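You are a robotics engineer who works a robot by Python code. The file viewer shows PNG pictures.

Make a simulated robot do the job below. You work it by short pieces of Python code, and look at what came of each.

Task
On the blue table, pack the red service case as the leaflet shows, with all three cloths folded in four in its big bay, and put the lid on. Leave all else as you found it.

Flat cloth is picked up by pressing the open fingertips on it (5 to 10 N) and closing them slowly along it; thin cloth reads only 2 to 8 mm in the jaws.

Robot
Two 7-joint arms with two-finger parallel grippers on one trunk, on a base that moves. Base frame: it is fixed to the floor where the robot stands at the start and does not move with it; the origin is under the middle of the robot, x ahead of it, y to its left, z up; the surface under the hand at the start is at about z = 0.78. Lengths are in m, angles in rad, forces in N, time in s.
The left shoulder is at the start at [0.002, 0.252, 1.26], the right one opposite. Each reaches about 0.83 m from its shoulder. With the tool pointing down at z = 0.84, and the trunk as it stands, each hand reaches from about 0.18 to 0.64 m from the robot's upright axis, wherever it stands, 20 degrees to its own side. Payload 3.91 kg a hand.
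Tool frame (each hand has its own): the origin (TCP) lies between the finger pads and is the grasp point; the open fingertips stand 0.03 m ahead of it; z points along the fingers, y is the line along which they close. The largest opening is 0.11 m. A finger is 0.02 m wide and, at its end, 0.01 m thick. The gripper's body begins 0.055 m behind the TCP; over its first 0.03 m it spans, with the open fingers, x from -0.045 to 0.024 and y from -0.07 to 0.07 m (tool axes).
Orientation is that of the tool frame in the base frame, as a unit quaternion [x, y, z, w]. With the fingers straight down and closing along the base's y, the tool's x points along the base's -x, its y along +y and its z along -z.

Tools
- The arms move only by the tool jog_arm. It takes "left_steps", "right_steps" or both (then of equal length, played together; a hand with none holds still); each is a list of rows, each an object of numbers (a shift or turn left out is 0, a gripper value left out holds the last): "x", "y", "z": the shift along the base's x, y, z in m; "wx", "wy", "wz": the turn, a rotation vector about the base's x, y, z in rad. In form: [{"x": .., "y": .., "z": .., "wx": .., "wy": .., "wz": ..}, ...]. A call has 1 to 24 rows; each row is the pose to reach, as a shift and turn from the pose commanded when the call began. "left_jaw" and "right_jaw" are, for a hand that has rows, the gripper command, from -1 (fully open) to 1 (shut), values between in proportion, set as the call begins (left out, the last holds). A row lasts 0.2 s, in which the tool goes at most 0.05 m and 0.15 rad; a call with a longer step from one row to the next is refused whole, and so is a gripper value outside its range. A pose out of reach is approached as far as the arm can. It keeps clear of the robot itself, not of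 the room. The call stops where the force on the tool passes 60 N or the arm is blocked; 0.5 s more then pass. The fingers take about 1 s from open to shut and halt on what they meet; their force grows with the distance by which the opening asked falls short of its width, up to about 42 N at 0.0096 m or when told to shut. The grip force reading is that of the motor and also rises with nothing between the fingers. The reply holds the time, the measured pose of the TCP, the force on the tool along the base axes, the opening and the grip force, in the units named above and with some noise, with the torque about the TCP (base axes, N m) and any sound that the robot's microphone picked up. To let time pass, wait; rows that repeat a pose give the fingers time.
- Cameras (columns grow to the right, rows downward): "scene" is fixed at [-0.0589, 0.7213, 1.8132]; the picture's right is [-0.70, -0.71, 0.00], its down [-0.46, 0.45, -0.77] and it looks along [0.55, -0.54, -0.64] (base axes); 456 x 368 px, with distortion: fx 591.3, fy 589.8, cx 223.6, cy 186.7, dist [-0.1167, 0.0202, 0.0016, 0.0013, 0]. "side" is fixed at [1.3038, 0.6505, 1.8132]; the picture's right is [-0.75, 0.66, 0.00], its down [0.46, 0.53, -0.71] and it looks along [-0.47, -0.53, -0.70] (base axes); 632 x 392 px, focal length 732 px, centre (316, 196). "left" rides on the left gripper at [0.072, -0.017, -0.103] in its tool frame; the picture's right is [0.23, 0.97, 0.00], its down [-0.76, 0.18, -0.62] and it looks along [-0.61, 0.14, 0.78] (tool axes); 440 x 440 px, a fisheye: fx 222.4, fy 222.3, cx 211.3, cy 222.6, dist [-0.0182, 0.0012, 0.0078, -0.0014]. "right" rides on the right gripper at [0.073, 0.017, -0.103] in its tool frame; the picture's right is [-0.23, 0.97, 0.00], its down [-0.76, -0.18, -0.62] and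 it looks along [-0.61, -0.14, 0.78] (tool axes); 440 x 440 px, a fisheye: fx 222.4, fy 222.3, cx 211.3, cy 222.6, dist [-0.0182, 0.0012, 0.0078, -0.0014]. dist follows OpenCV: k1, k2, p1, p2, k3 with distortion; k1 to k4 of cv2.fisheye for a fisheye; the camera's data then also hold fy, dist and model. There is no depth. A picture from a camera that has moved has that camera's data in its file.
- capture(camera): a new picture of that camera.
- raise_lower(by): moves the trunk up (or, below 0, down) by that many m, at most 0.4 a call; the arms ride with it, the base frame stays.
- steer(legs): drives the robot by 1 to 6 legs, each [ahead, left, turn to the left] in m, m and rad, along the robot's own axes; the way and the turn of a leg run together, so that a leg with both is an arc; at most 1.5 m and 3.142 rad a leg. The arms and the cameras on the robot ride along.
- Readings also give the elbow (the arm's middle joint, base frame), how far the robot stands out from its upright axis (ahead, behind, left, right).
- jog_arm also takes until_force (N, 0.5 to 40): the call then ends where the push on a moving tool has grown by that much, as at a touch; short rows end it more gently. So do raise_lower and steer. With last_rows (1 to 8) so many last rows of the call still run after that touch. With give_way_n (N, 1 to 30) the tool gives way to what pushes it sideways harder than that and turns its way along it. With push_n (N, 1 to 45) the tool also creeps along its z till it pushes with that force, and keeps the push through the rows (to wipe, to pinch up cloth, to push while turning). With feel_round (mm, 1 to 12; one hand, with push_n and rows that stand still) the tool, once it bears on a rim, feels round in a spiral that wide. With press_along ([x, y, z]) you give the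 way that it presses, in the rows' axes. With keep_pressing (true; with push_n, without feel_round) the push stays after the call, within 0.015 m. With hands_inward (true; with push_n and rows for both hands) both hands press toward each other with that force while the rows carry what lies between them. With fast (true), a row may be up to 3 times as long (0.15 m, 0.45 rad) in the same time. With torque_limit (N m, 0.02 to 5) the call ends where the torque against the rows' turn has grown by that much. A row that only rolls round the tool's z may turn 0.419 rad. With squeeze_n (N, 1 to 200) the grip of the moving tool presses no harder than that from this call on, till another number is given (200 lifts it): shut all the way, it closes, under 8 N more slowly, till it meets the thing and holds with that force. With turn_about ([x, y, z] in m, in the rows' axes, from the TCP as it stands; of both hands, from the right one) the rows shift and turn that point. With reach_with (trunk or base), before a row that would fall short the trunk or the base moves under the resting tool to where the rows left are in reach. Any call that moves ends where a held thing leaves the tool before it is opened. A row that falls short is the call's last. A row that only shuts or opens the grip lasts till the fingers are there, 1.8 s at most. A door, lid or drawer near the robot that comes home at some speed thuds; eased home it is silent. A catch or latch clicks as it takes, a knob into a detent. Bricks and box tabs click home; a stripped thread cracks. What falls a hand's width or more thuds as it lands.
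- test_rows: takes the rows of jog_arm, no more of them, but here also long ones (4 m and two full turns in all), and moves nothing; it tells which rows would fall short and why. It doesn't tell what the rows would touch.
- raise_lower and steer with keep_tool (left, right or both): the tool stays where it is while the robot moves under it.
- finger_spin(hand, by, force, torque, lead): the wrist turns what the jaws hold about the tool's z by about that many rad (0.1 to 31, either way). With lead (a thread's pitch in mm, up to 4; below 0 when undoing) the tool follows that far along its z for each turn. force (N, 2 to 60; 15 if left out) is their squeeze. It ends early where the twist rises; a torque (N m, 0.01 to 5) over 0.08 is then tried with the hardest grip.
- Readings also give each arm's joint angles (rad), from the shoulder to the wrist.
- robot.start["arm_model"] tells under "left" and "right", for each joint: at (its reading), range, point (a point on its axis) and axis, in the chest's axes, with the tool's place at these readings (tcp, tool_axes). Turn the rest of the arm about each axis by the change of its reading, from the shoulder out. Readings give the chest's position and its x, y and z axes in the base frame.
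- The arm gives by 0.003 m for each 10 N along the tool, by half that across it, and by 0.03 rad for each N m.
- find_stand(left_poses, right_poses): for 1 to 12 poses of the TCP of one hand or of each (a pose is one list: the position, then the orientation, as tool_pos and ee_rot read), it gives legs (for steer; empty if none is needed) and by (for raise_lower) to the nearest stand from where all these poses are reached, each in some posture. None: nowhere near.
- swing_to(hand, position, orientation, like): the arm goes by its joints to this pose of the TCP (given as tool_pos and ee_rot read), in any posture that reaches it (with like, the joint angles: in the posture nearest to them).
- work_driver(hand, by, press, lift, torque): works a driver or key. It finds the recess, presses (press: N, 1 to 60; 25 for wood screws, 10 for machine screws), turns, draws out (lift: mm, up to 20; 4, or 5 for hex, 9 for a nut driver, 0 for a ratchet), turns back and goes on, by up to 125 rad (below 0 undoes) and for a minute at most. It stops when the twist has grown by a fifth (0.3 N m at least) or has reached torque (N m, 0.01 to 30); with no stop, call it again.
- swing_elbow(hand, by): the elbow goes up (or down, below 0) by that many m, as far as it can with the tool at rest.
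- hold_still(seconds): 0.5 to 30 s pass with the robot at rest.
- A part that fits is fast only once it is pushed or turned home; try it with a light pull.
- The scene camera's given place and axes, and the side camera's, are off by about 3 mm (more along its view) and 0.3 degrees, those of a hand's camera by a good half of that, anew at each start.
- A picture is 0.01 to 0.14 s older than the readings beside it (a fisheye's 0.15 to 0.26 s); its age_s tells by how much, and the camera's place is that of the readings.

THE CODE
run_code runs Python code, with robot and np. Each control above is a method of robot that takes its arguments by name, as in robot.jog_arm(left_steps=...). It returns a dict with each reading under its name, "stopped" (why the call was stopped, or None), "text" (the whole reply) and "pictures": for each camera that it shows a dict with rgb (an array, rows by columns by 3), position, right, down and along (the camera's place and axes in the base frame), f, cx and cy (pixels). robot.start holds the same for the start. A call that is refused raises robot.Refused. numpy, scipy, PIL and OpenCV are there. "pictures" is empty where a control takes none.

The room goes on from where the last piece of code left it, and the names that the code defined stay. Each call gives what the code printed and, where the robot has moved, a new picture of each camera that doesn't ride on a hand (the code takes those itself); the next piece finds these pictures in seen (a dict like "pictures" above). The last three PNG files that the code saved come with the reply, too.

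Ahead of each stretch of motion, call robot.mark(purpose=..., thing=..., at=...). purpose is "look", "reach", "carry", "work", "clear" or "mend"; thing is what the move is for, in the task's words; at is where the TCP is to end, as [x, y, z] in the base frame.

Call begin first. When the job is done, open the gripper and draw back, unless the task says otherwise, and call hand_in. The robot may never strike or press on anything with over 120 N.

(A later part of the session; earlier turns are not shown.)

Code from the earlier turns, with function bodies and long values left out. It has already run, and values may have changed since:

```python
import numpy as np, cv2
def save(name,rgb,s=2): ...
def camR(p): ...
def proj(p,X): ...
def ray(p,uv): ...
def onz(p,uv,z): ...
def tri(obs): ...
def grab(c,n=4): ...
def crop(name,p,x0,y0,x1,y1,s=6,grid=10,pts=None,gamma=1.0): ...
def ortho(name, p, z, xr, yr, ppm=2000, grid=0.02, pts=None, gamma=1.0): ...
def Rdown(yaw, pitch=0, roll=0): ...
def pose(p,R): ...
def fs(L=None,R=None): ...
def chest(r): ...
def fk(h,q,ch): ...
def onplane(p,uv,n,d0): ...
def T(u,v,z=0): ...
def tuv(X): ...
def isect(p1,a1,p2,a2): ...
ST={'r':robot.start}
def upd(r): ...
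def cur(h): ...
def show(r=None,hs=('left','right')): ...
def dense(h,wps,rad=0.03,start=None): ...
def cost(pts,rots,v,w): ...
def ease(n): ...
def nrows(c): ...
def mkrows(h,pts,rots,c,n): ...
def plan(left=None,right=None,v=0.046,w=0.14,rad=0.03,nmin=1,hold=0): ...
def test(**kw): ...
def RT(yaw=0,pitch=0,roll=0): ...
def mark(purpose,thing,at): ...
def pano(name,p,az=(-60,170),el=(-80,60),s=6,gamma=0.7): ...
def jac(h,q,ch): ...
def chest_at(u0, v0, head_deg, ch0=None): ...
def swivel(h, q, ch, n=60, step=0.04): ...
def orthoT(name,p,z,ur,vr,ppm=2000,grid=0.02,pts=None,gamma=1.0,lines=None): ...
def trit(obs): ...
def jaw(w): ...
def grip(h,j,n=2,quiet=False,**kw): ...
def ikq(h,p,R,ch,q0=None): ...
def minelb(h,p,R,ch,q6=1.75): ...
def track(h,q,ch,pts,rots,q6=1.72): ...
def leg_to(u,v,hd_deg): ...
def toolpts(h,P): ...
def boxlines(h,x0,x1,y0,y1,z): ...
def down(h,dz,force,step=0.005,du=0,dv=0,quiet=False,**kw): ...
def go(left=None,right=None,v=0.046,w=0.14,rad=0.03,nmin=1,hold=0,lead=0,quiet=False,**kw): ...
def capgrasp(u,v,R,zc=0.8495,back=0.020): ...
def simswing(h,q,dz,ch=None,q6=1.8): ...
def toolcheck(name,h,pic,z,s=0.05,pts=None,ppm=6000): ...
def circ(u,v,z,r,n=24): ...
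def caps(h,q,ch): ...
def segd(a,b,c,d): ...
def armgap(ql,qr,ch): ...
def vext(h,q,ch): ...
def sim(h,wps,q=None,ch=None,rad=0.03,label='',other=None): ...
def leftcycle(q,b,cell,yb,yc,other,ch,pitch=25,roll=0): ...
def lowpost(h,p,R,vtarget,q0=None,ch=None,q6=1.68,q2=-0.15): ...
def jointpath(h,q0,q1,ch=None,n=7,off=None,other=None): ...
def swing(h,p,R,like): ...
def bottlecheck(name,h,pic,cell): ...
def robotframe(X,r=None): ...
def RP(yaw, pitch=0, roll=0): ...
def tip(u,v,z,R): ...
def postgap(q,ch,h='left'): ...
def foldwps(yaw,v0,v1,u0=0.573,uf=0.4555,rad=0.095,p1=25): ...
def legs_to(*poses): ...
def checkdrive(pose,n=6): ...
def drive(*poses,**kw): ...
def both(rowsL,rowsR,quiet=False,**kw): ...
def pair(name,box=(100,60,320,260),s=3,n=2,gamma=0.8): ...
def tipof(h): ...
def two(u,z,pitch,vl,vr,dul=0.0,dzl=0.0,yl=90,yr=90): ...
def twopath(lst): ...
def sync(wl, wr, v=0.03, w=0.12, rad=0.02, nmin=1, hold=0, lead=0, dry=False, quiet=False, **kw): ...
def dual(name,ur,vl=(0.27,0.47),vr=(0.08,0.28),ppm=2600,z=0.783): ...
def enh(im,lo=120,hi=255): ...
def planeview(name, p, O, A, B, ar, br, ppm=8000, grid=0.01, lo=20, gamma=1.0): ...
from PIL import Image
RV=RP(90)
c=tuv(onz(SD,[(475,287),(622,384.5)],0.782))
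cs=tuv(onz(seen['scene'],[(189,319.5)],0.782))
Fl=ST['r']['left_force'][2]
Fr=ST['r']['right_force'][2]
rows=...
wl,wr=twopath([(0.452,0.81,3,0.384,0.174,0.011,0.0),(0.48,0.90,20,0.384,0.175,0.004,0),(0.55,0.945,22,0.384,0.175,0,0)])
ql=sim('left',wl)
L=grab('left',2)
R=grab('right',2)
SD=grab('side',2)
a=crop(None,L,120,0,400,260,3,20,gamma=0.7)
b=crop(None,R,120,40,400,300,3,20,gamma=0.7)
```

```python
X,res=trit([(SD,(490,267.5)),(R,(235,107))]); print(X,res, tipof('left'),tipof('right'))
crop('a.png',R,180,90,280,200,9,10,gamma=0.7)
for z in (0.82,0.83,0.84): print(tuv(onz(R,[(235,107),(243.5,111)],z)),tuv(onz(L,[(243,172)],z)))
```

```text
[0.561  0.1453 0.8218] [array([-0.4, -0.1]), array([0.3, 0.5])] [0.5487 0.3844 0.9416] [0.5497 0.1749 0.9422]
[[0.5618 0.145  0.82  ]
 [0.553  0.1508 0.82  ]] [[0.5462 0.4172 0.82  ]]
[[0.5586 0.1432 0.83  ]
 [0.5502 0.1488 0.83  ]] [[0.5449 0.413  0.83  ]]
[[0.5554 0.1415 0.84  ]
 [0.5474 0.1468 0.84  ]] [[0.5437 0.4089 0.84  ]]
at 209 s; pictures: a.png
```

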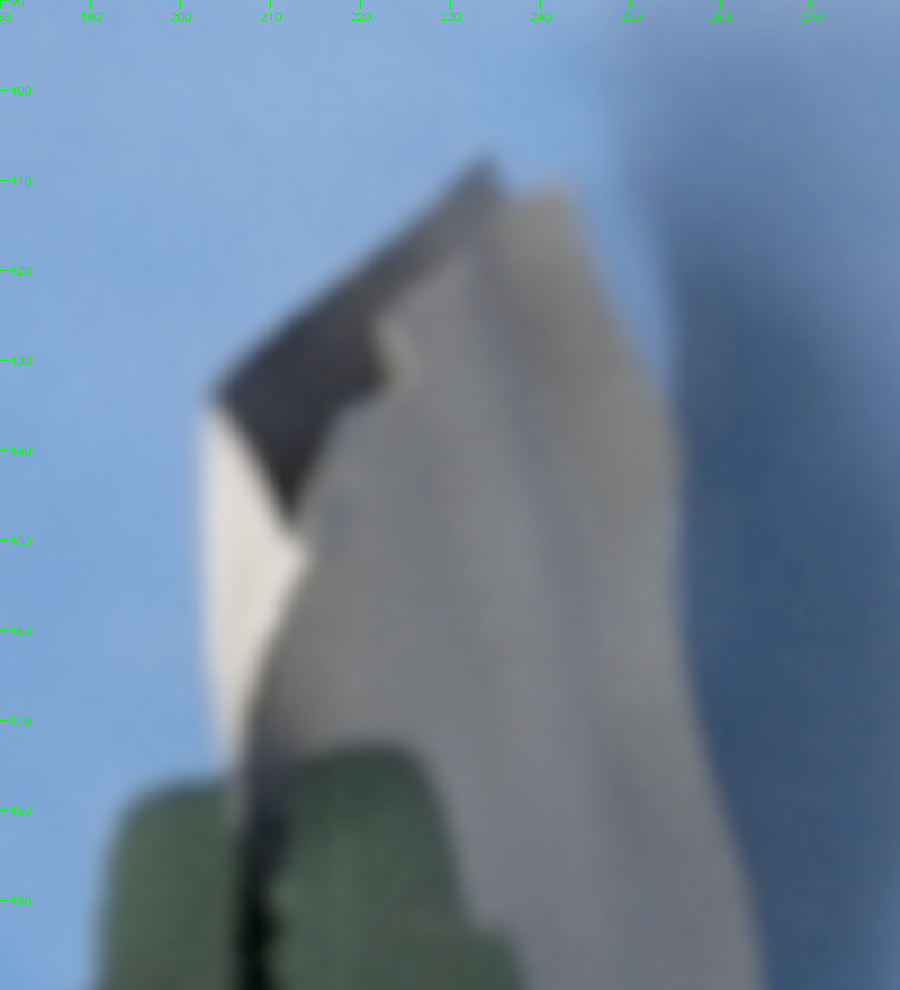

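```python
wl,wr=twopath([(0.553,0.906,22,0.3845,0.175,0,0),(0.518,0.889,22,0.3845,0.175,0,0),(0.432,0.803,25,0.3845,0.175,0,0),(0.422,0.795,25,0.3845,0.175,0,0)])
mark('work','white cloth',wl[-1][0])
r=sync(wl,wr,v=0.02,rad=0.012)
L=grab('left',2); R=grab('right',2); SD=grab('side',2)
a=orthoT(None,L,0.783,(0.35,0.60),(0.2,0.46),3000,0.02); b=orthoT(None,R,0.783,(0.35,0.60),(0.08,0.34),3000,0.02)
Image.fromarray(np.hstack([a,b])).save('a.png')
crop('b.png',SD,440,160,632,392,4,10)
```

```text
12 rows every row is in reach
t 212.5 stopped: None | base [0.0579, 0.1132, 0.367] chest [0.04, 0.1051, 1.2631] trunk [-0.515, 0.0]
  left uvz [0.4098 0.3843 0.8217] zdir [ 0.422  0.009 -0.907] yaw 90.1 F [ 0.3 -0.  -0.3] w 0.0022 gf 18.9 elb [0.033 0.331 0.927] q [ 0.04 -0.05 -0.05  1.96  0.01 -1.46  1.4 ]
  right uvz [0.409  0.1745 0.8219] zdir [ 0.422 -0.003 -0.906] yaw 89.8 F [-0.2  0.  -0.1] w 0.0019 gf 16.4 elb [ 0.387 -0.123  1.051] q [ 1.02  0.18 -1.71  1.72  0.46 -1.57  0.3 ]
  >> left joints allow a turn about the tool's z of: [6.283, 0.0]
  >> right joints allow a turn about the tool's z of: [2.967, -4.014]
  >> stops so far: 2
at 213 s; pictures: scene, side, a.png, b.png
```

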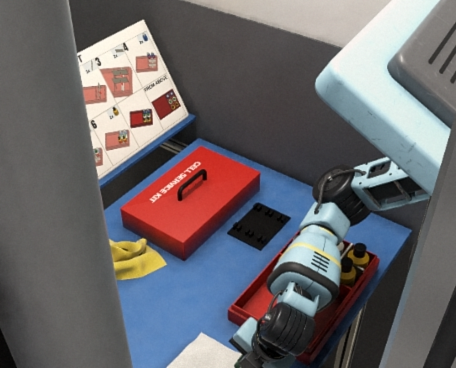

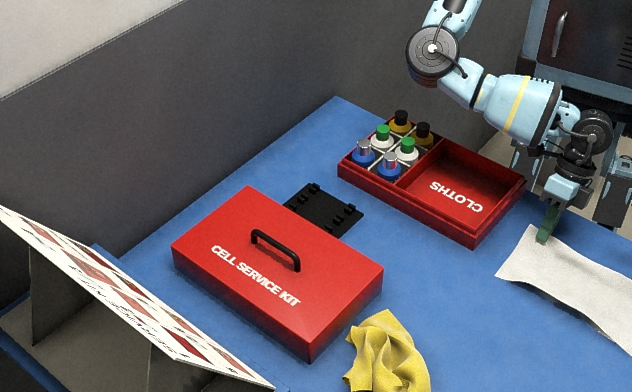

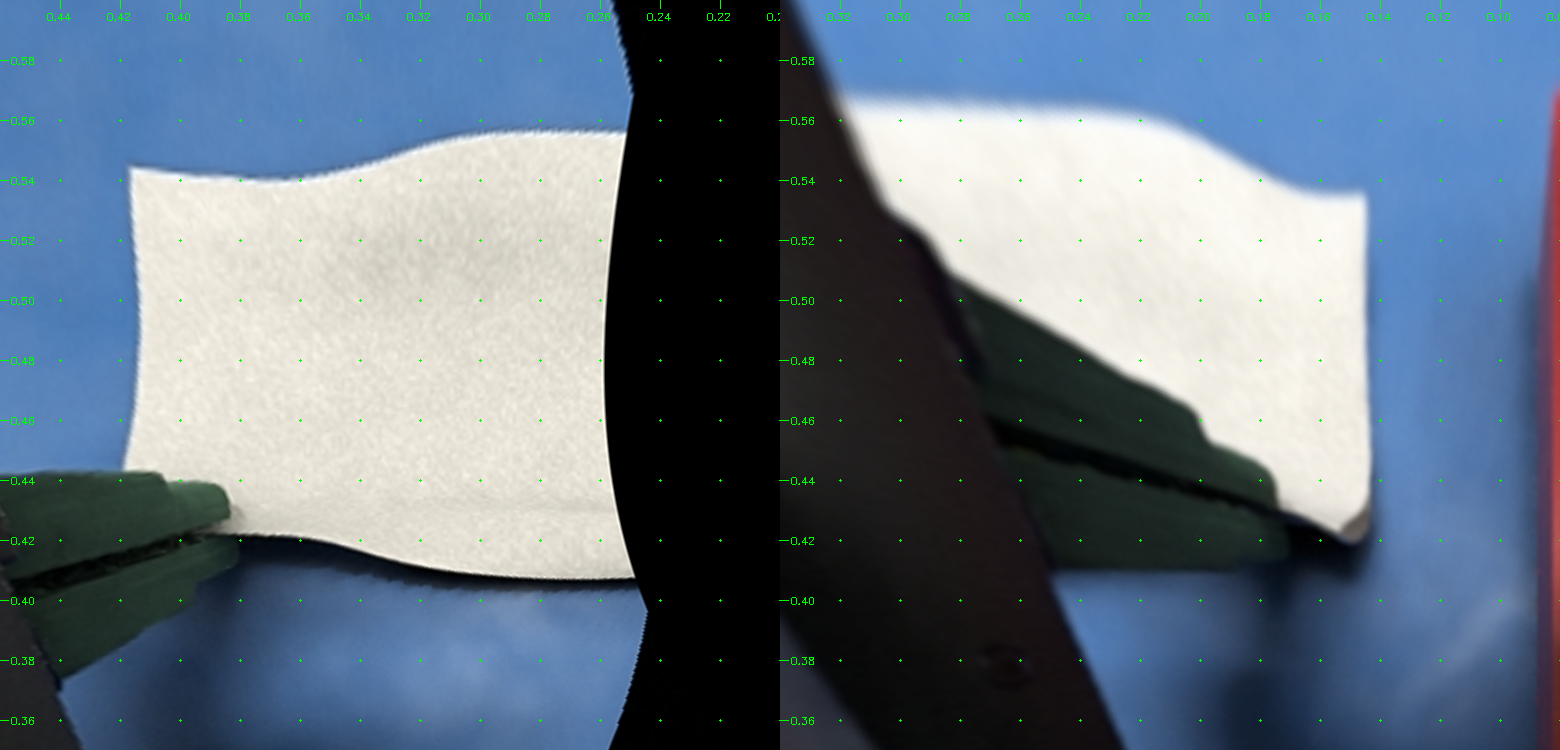

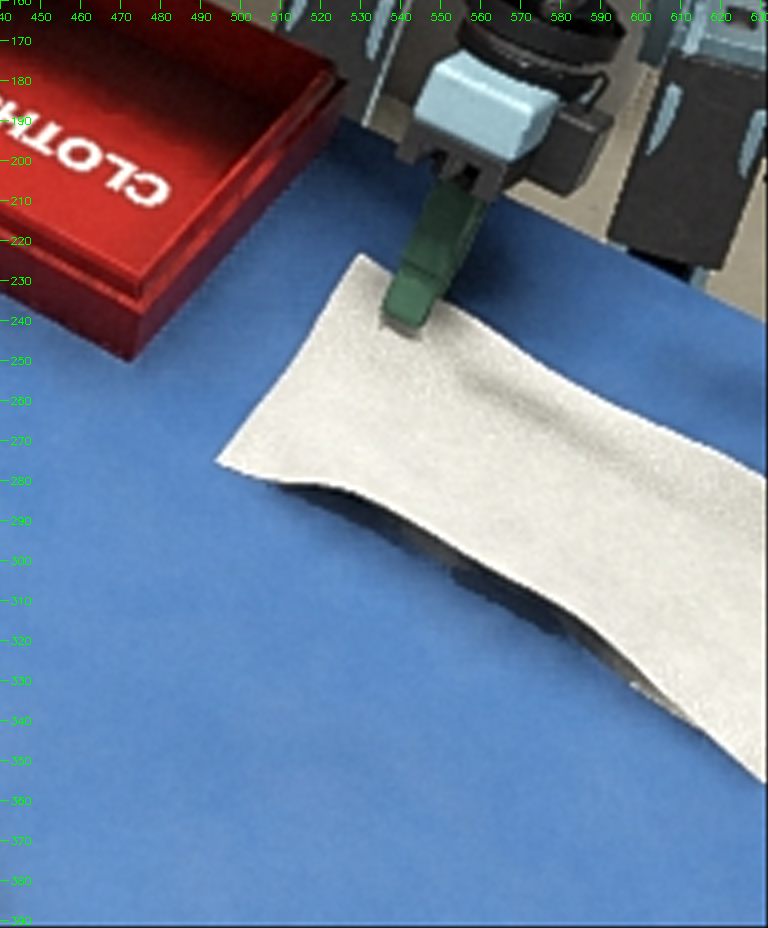

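```python
SD=grab('side',8); S=grab('scene',6)
crop('a.png',SD,485,255,632,365,10,10,gamma=0.55)
crop('b.png',S,150,315,260,368,12,10,gamma=0.9)
R=grab('right',4); crop('c.png',R,70,120,260,280,6,10,gamma=0.7)
```

```text
at 213 s; pictures: a.png, b.png, c.png
```

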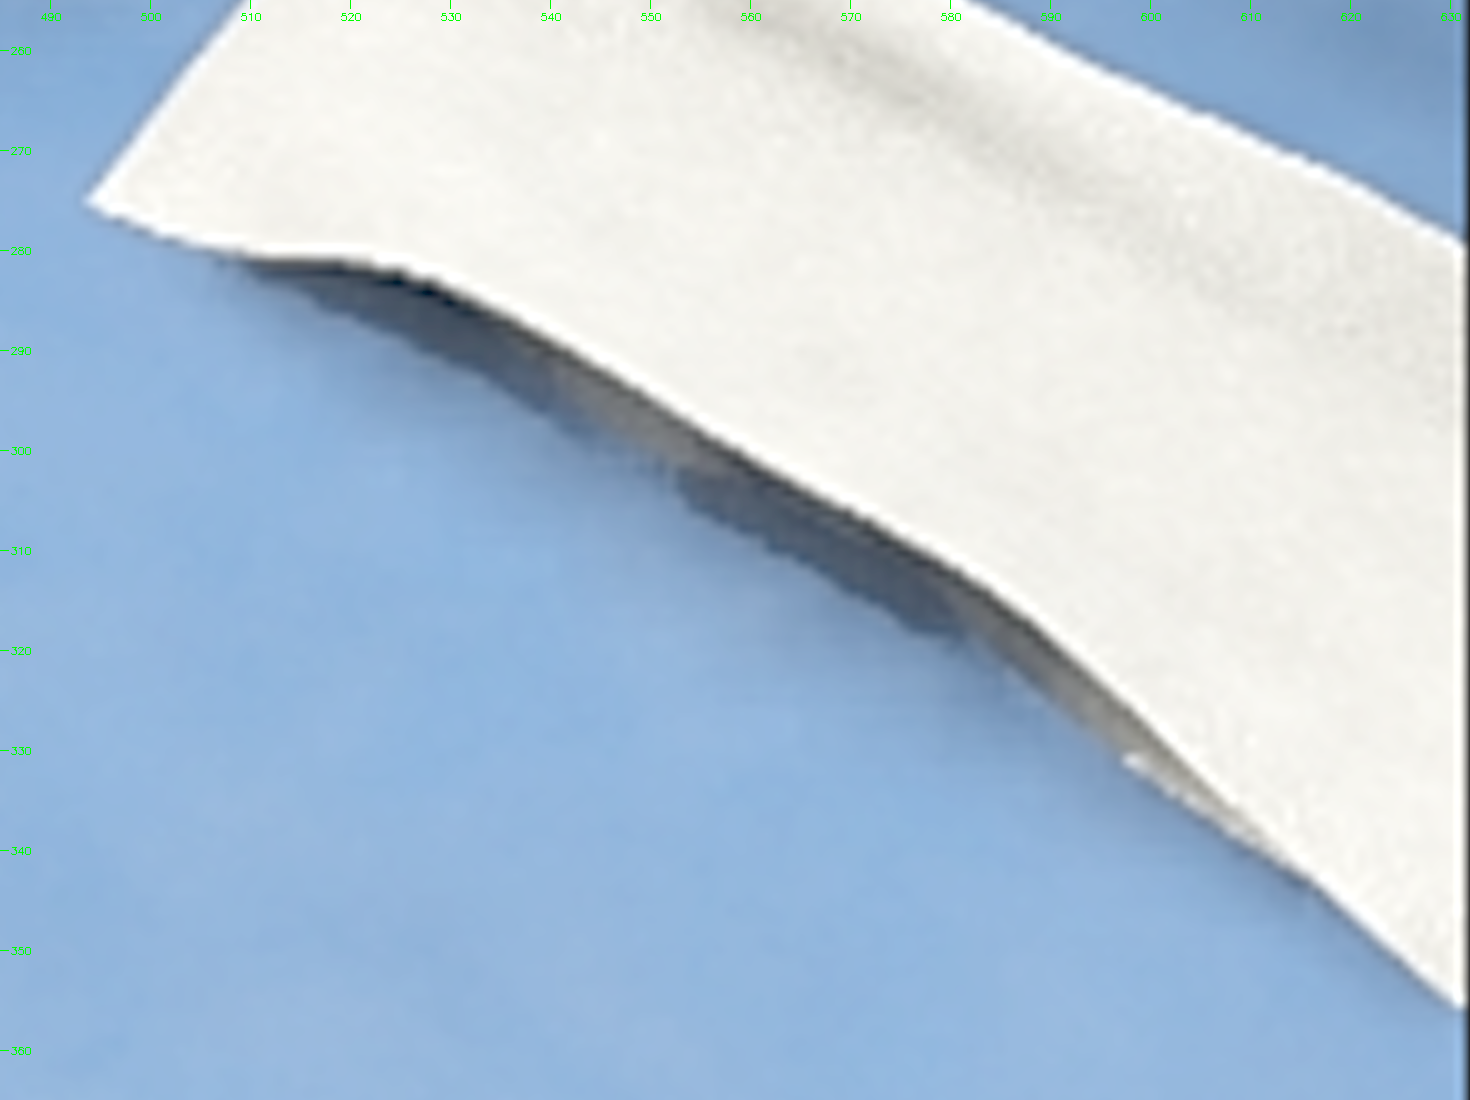

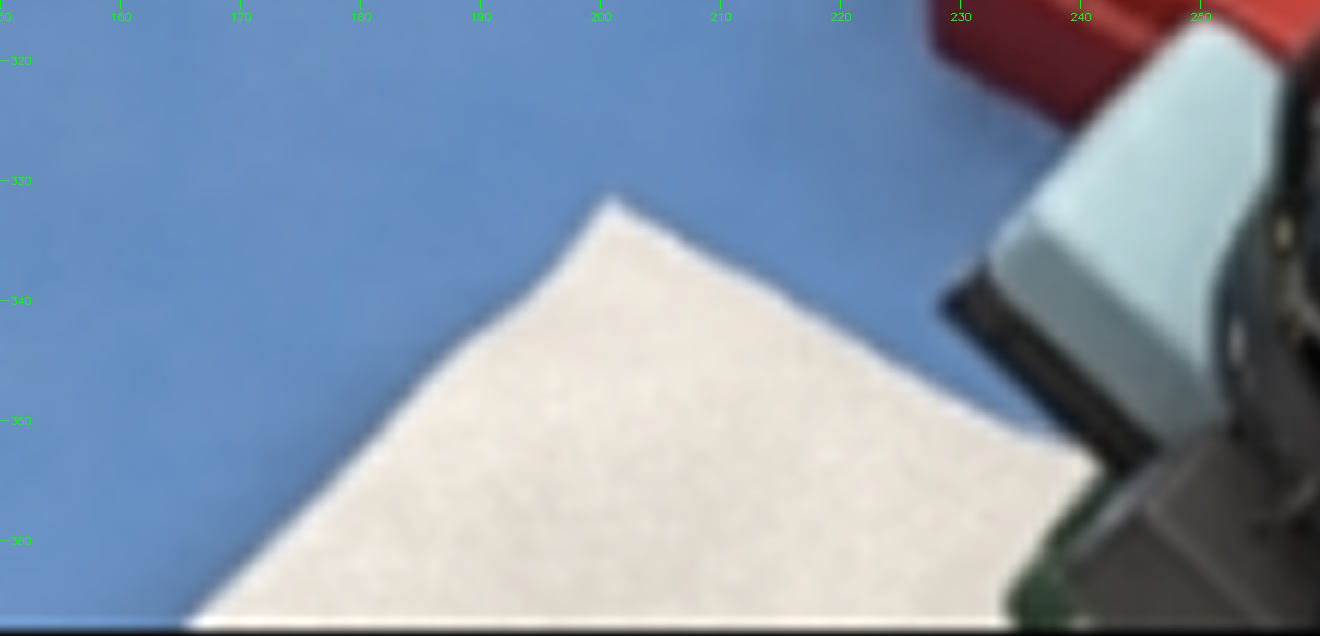

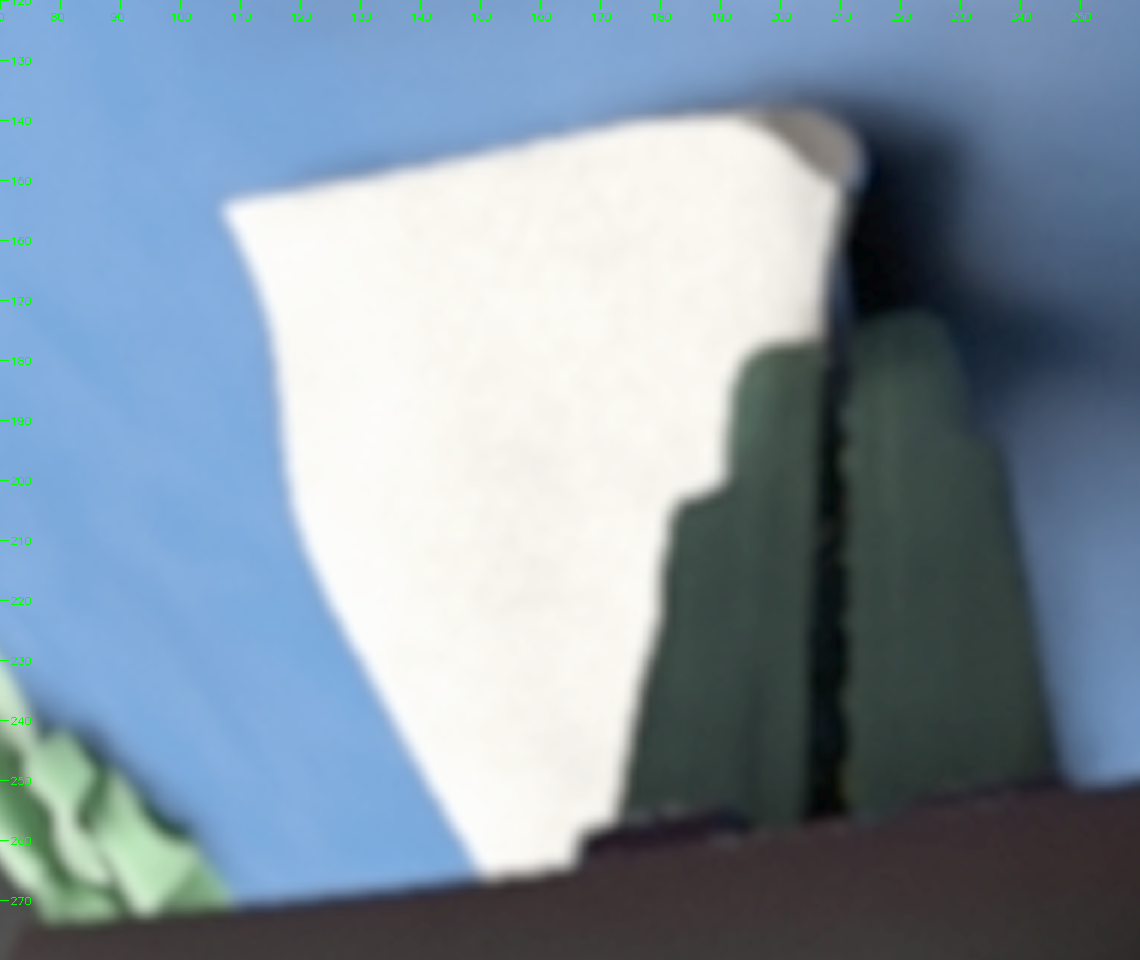

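```python
R0=RT(0)
wl=[(tip(0.404,0.386,0.833,RP(90,25)),RP(90,25)),(tip(0.33,0.44,0.86,RP(90,30)),RP(90,30))]
wr=[(tip(0.406,0.175,0.83,RP(90,25)),RP(90,25)),(tip(0.45,0.24,0.84,RP(35,8)),RP(35,8)),(tip(0.472,0.28,0.822,R0),R0)]
ql=sim('left',wl); qr=sim('right',wr,other=ql)
print(postgap(ql,chest(ST['r'])))
test(left=wl,right=wr)
# later: lift and carry to the bay
w2=[(tip(0.472,0.28,0.90,R0),R0),(tip(0.472,0.26,0.96,RP(10,5)),RP(10,5)),(tip(0.48,0.1,1.0,RP(60,15)),RP(60,15)),(tip(0.48,-0.022,0.98,RP(90,15)),RP(90,15)),(tip(0.485,-0.022,0.91,RP(90,15)),RP(90,15)),(tip(0.37,-0.022,0.81,RP(90,10)),RP(90,10))]
q=qr
for i in range(len(w2)): q=sim('right',w2[i:i+1],q=q,other=ql)
```

```text
left elb v[0.331,0.353] u[-0.05,0.03] zmin 0.93 end [-0.053  0.353  0.936] err 0.0000 mg j4 0.16 gap 0.054 vext[0.266,0.500] q [-0.19  0.05  0.16  2.35  0.25 -1.55  1.31]
 right elb v[-0.123,-0.001] u[0.35,0.39] zmin 1.04 end [ 0.346 -0.001  1.052] err 0.0000 mg j2 0.19 gap 0.103 vext[-0.210,0.363] q [ 0.93 -0.21 -1.07  1.01  0.61 -1.62  1.2 ]
0.043383776327021534
14 rows: every row is in reach
 right elb v[-0.010,-0.001] u[0.35,0.37] zmin 1.05 end [ 0.374 -0.01   1.08 ] err 0.0000 mg j2 0.19 gap 0.105 vext[-0.210,0.363] q [ 1.06 -0.16 -1.1   1.18  0.76 -1.77  1.31]
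 right elb v[-0.043,-0.010] u[0.37,0.42] zmin 1.08 end [ 0.418 -0.043  1.131] err 0.0000 mg j2 0.24 gap 0.116 vext[-0.210,0.363] q [ 1.26 -0.03 -1.29  1.41  1.   -1.77  1.35]
 right elb v[-0.206,-0.043] u[0.42,0.45] zmin 1.13 end [ 0.446 -0.206  1.18 ] err 0.0000 mg j6 0.24 gap 0.150 vext[-0.271,0.344] q [ 1.41  0.47 -1.42  2.04  1.1  -1.74  0.66]
 right elb v[-0.330,-0.206] u[0.40,0.45] zmin 1.18 end [ 0.399 -0.33   1.199] err 0.0000 mg j4 0.25 gap 0.240 vext[-0.395,0.169] q [ 1.42  0.88 -1.51  2.26  1.08 -1.57  0.02]
 right elb v[-0.330,-0.325] u[0.39,0.40] zmin 1.17 end [ 0.393 -0.325  1.168] err 0.0000 mg j4 0.25 gap 0.342 vext[-0.395,0.038] q [ 1.3   0.85 -1.59  2.17  0.92 -1.46  0.01]
 right elb v[-0.325,-0.318] u[0.37,0.39] zmin 1.11 end [ 0.367 -0.318  1.105] err 0.0000 mg j4 0.27 gap 0.308 vext[-0.390,0.038] q [ 1.05  0.8  -1.75  2.24  0.63 -1.42  0.22]
at 213 s; pictures: scene, side
```

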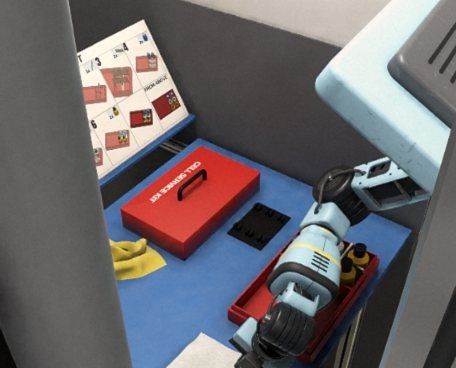

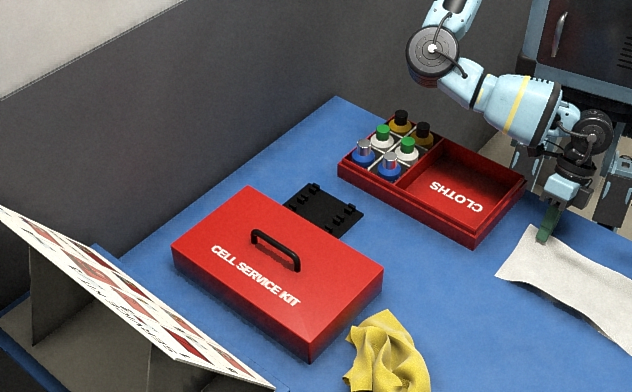

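```python
for y0,y1,p in [(0,90,25),(0,-90,25),(0,-90,15),(180,90,25),(0,90,35)]:
    Ra=RT(y0); ym=(90+y0)/2
    wr_=[(tip(0.406,0.175,0.83,RP(90,25)),RP(90,25)),(tip(0.45,0.24,0.84,RP(ym,8)),RP(ym,8)),(tip(0.472,0.28,0.822,Ra),Ra)]
    print(y0,y1,p); q=sim('right',wr_,other=ql)
    f=lambda t:y0+(y1-y0)*t
    w2=[(tip(0.472,0.28,0.88,RP(y0,5)),RP(y0,5)),(tip(0.472,0.26,0.95,RP(f(.1),p*.7)),RP(f(.1),p*.7)),(tip(0.48,0.1,0.99,RP(f(.65),p)),RP(f(.65),p)),(tip(0.48,-0.022,0.98,RP(y1,p)),RP(y1,p))]
    q=sim('right',w2,q=q,other=ql)
    w3=[(tip(0.485,-0.022,0.91,RP(y1,p)),RP(y1,p)),(tip(0.37,-0.022,0.81,RP(y1,10)),RP(y1,10))]
    q=sim('right',w3,q=q,other=ql)
```

```text
0 90 25
 right elb v[-0.123,-0.002] u[0.35,0.39] zmin 1.05 end [ 0.347 -0.002  1.053] err 0.0000 mg j2 0.19 gap 0.103 vext[-0.210,0.363] q [ 0.94 -0.21 -1.08  1.01  0.62 -1.61  1.21]
 right elb v[-0.328,-0.002] u[0.35,0.45] zmin 1.05 end [ 0.404 -0.328  1.218] err 0.0000 mg j4 0.15 gap 0.099 vext[-0.393,0.363] q [ 1.52  0.87 -1.7   2.37  0.88 -1.54  0.18]
 right elb v[-0.328,-0.309] u[0.39,0.40] zmin 1.13 end [ 0.385 -0.309  1.126] err 0.0000 mg j4 0.15 gap 0.308 vext[-0.393,0.038] q [ 1.17  0.78 -1.89  2.24  0.66 -1.36  0.3 ]
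0 -90 25
 right elb v[-0.123,-0.002] u[0.35,0.39] zmin 1.05 end [ 0.347 -0.002  1.053] err 0.0000 mg j2 0.19 gap 0.103 vext[-0.210,0.363] q [ 0.94 -0.21 -1.08  1.01  0.62 -1.61  1.21]
 right elb v[-0.320,-0.002] u[0.35,0.44] zmin 1.05 end [ 0.364 -0.32   1.103] err 0.0000 mg j7 -0.01 gap 0.096 vext[-0.385,0.363] q [ 0.95  0.8  -1.07  2.37  0.71 -1.84  3.02]
 right elb v[-0.325,-0.321] u[0.28,0.37] zmin 1.02 end [ 0.275 -0.325  1.021] err 0.0000 mg j7 -0.01 gap 0.269 vext[-0.390,0.081] q [ 0.49  0.75 -1.13  2.24  0.47 -1.64  3.  ]
0 -90 15
 right elb v[-0.123,-0.002] u[0.35,0.39] zmin 1.05 end [ 0.347 -0.002  1.053] err 0.0000 mg j2 0.19 gap 0.103 vext[-0.210,0.363] q [ 0.94 -0.21 -1.08  1.01  0.62 -1.61  1.21]
 right elb v[-0.320,-0.002] u[0.35,0.44] zmin 1.05 end [ 0.378 -0.32   1.126] err 0.0000 mg j7 -0.01 gap 0.099 vext[-0.385,0.363] q [ 1.06  0.81 -1.1   2.26  0.97 -1.8   3.01]
 right elb v[-0.325,-0.321] u[0.28,0.38] zmin 1.02 end [ 0.275 -0.325  1.021] err 0.0000 mg j7 -0.01 gap 0.269 vext[-0.390,0.081] q [ 0.49  0.75 -1.13  2.24  0.47 -1.64  3.  ]
180 90 25
 right elb v[-0.123,-0.008] u[0.39,0.42] zmin 1.05 end [ 0.402 -0.008  1.127] err 0.0000 mg j2 0.26 gap 0.114 vext[-0.210,0.363] q [ 1.28 -0.14 -1.68  1.01  1.24 -1.32 -1.71]
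 right elb v[-0.331,-0.008] u[0.39,0.45] zmin 1.13 end [ 0.392 -0.331  1.175] err 0.0000 mg j4 0.15 gap 0.112 vext[-0.396,0.363] q [ 1.3   0.87 -1.46  2.37  0.83 -1.66  0.08]
 right elb v[-0.331,-0.322] u[0.36,0.39] zmin 1.09 end [ 0.357 -0.322  1.094] err 0.0000 mg j4 0.15 gap 0.308 vext[-0.396,0.038] q [ 0.97  0.81 -1.67  2.24  0.62 -1.45  0.18]
0 90 35
 right elb v[-0.123,-0.002] u[0.35,0.39] zmin 1.05 end [ 0.347 -0.002  1.053] err 0.0000 mg j2 0.19 gap 0.103 vext[-0.210,0.363] q [ 0.94 -0.21 -1.08  1.01  0.62 -1.61  1.21]
 right elb v[-0.312,-0.002] u[0.35,0.45] zmin 1.05 end [ 0.417 -0.312  1.246] err 0.0000 mg j4 0.07 gap 0.095 vext[-0.377,0.363] q [ 1.67  0.81 -1.97  2.44  0.67 -1.54  0.39]
 right elb v[-0.312,-0.290] u[0.41,0.42] zmin 1.16 end [ 0.41  -0.29   1.157] err 0.0000 mg j4 0.07 gap 0.308 vext[-0.377,0.038] q [ 1.35  0.72 -2.1   2.24  0.69 -1.26  0.42]
at 213 s; pictures: none, as the robot has not moved
```

```python
mark('reach','white cloth',tip(0.472,0.28,0.782,R0))
r=go(left=wl,right=wr,v=0.03,left_jaw=jaw(0.06),right_jaw=jaw(0.06))
R=grab('right',3); SD=grab('side',3)
orthoT('a.png',R,0.784,(0.35,0.60),(0.10,0.46),3200,0.02)
crop('b.png',SD,440,160,632,392,4,10)
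```

```text
t 216.2 stopped: None | base [0.0579, 0.1132, 0.367] chest [0.0399, 0.1051, 1.2631] trunk [-0.515, 0.0]
  left uvz [0.3146 0.4402 0.8867] zdir [ 0.503 -0.008 -0.864] yaw 89.9 F [ 0.6  0.4 -0.3] w 0.0595 gf 0.0 elb [-0.054  0.354  0.936] q [-0.2   0.05  0.17  2.35  0.27 -1.54  1.3 ]
  right uvz [0.4722 0.2803 0.8522] zdir [-0.    -0.002 -1.   ] yaw 0.3 F [-0.1 -0.1 -0.1] w 0.0598 gf 0.1 elb [ 0.346 -0.001  1.053] q [ 0.94 -0.21 -1.08  1.01  0.61 -1.62  1.2 ]
  >> left joints allow a turn about the tool's z of: [5.76, -0.349]
  >> right joints allow a turn about the tool's z of: [0.524, -4.363]
  >> stops so far: 2
at 216 s; pictures: scene, side, a.png, b.png
```

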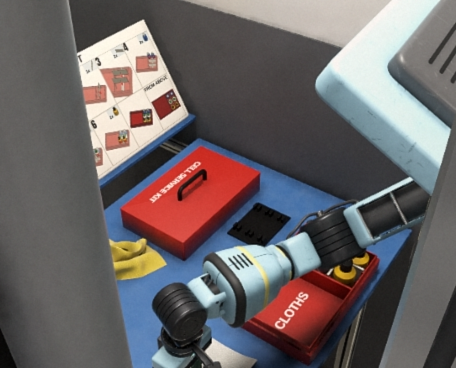

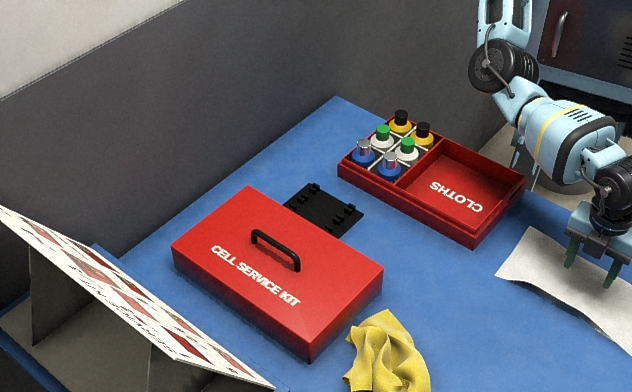

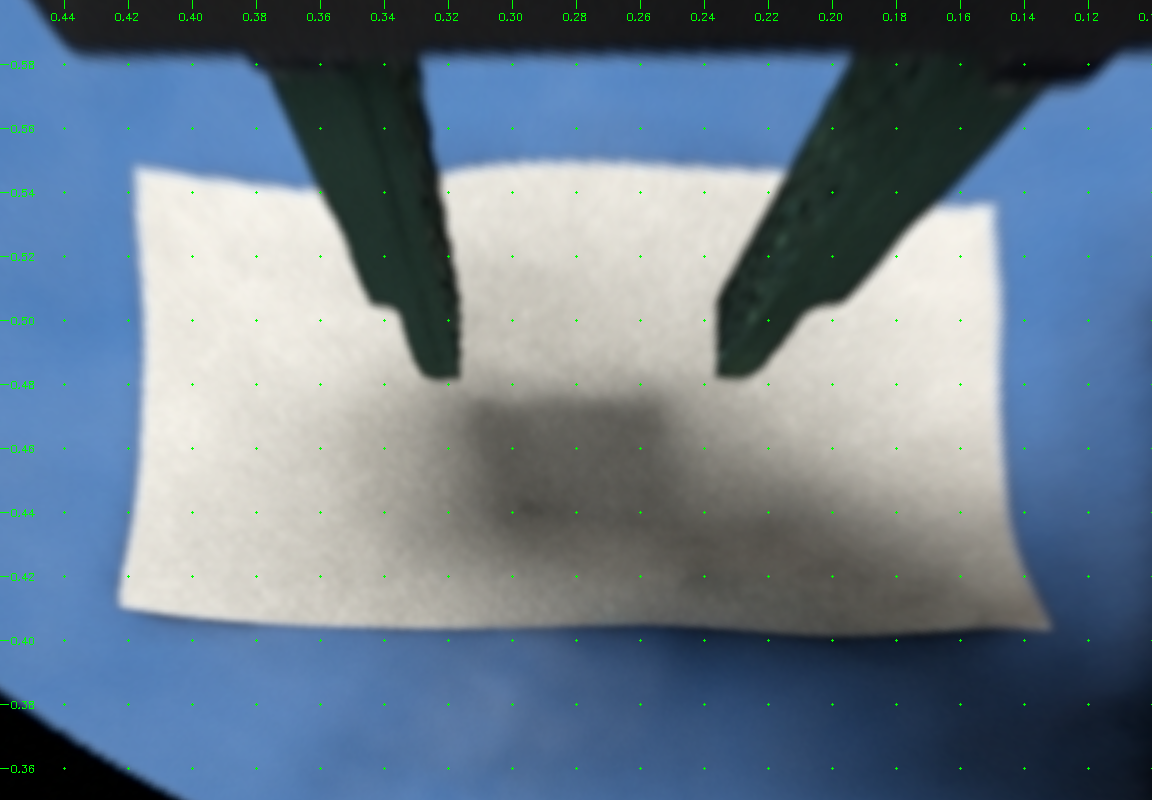

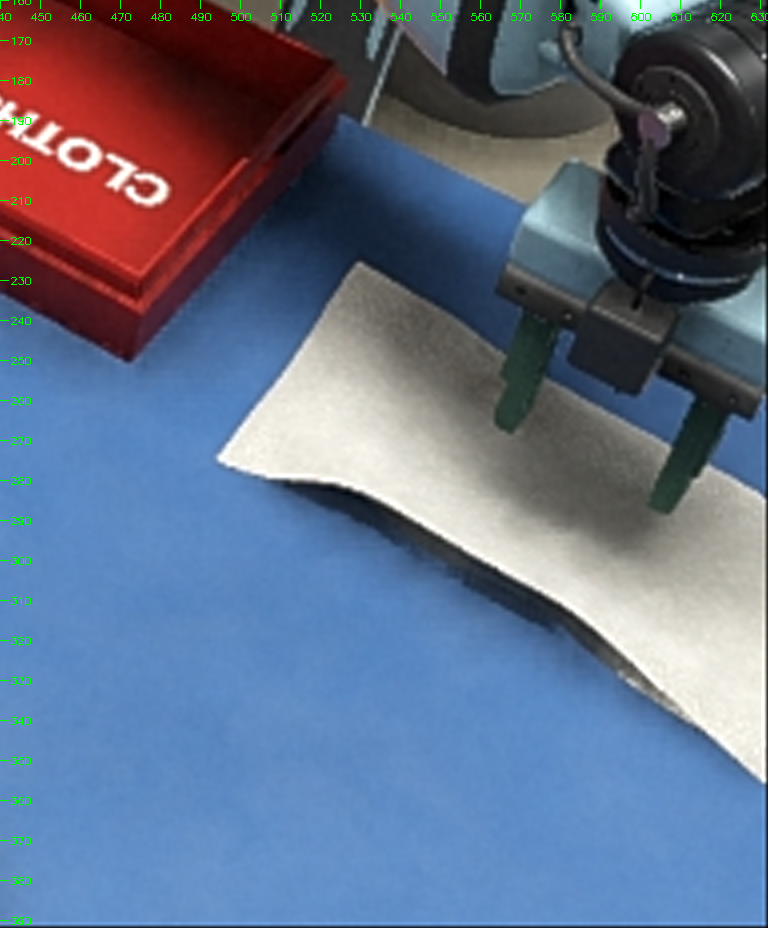

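```python
mark('reach','white cloth',tip(0.470,0.2815,0.782,R0))
go(right=[(tip(0.470,0.2815,0.786,R0),R0)],v=0.02,quiet=True)
rows=[dict(z=-0.001) for i in range(4)]
both(None,rows,push_n=7); print(tipof('right'))
if ST['r']['right_force'][2]>4.5:
    both(None,[{},{}],push_n=7,right_jaw=1.0,squeeze_n=7.5)
R=grab('right',3); SD=grab('side',3)
orthoT('a.png',R,0.784,(0.35,0.60),(0.10,0.46),3200,0.02)
crop('b.png',SD,440,160,632,392,4,10)
```

```text
t 217.9 stopped: None | base [0.0579, 0.1132, 0.367] chest [0.0392, 0.1043, 1.2627] trunk [-0.515, 0.0]
  right uvz [0.4701 0.2814 0.8093] zdir [ 0.002 -0.    -1.   ] yaw -0.0 F [-0.2 -1.4  9.7] w 0.0598 gf 0.1 elb [0.338 0.009 1.051] q [ 0.92 -0.24 -1.12  0.86  0.62 -1.48  1.18]
  >> right joints allow a turn about the tool's z of: [0.0, -4.363]
  >> stops so far: 2
[0.4702 0.2814 0.7793]
t 222.3 stopped: None | base [0.0579, 0.1132, 0.367] chest [0.0397, 0.105, 1.2628] trunk [-0.515, 0.0]
  right uvz [0.4698 0.2823 0.8095] zdir [ 0.004  0.002 -1.   ] yaw 0.1 F [-0.2  0.   7.7] w 0.0025 gf 14.4 elb [0.337 0.008 1.05 ] q [ 0.92 -0.24 -1.12  0.87  0.61 -1.48  1.18]
  >> right joints allow a turn about the tool's z of: [0.0, -4.363]
  >> stops so far: 2
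at 222 s; pictures: scene, side, a.png, b.png
```

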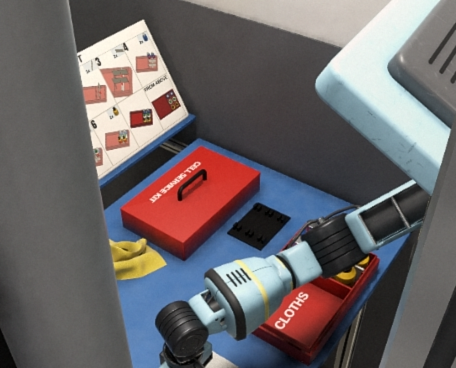

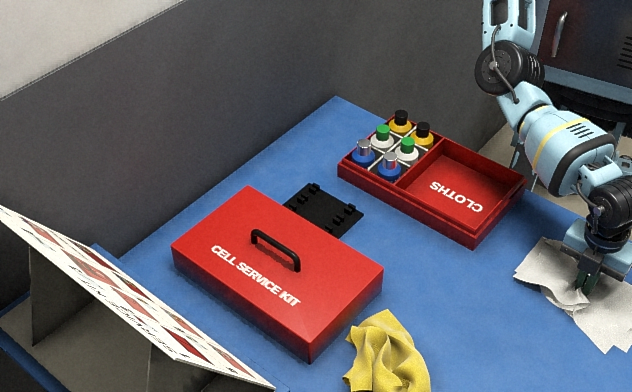

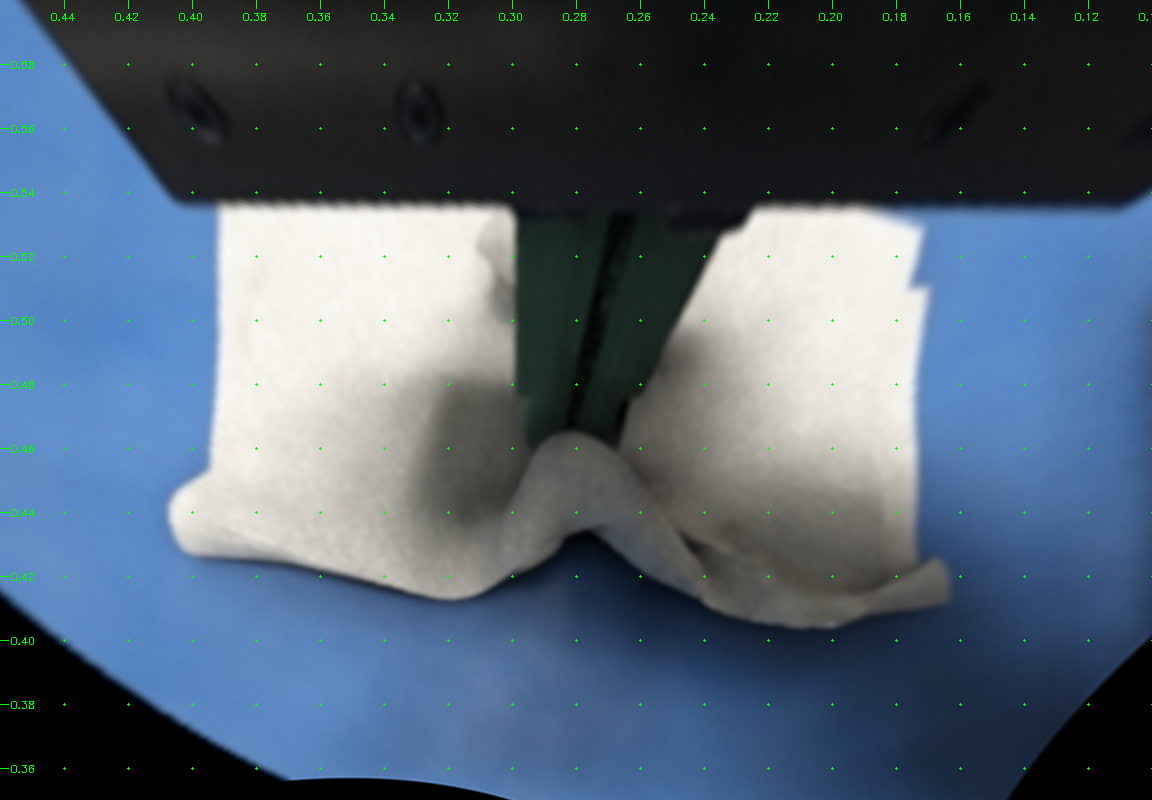

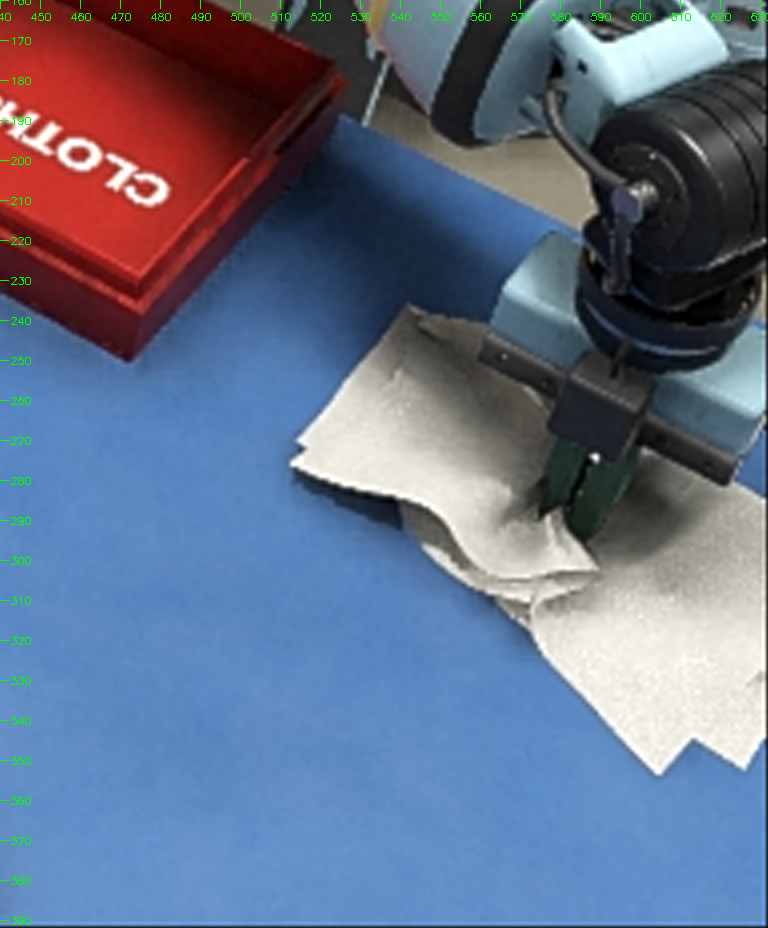

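```python
SD=grab('side',8); R=grab('right',4); L=grab('left',3)
crop('a.png',SD,500,225,632,365,9,10,gamma=0.9)
crop('b.png',R,60,90,380,280,4.5,20,gamma=0.7)
crop('c.png',L,0,0,440,300,3,20,gamma=0.8)
print(tuv(onz(SD,[(604.5,353),(626,352),(613,345),(512,276),(514,270)],0.783)))
```

```text
[[0.5681 0.372  0.783 ]
 [0.5437 0.3985 0.783 ]
 [0.5443 0.3764 0.783 ]
 [0.5204 0.1751 0.783 ]
 [0.5056 0.1711 0.783 ]]
at 222 s; pictures: a.png, b.png, c.png
```

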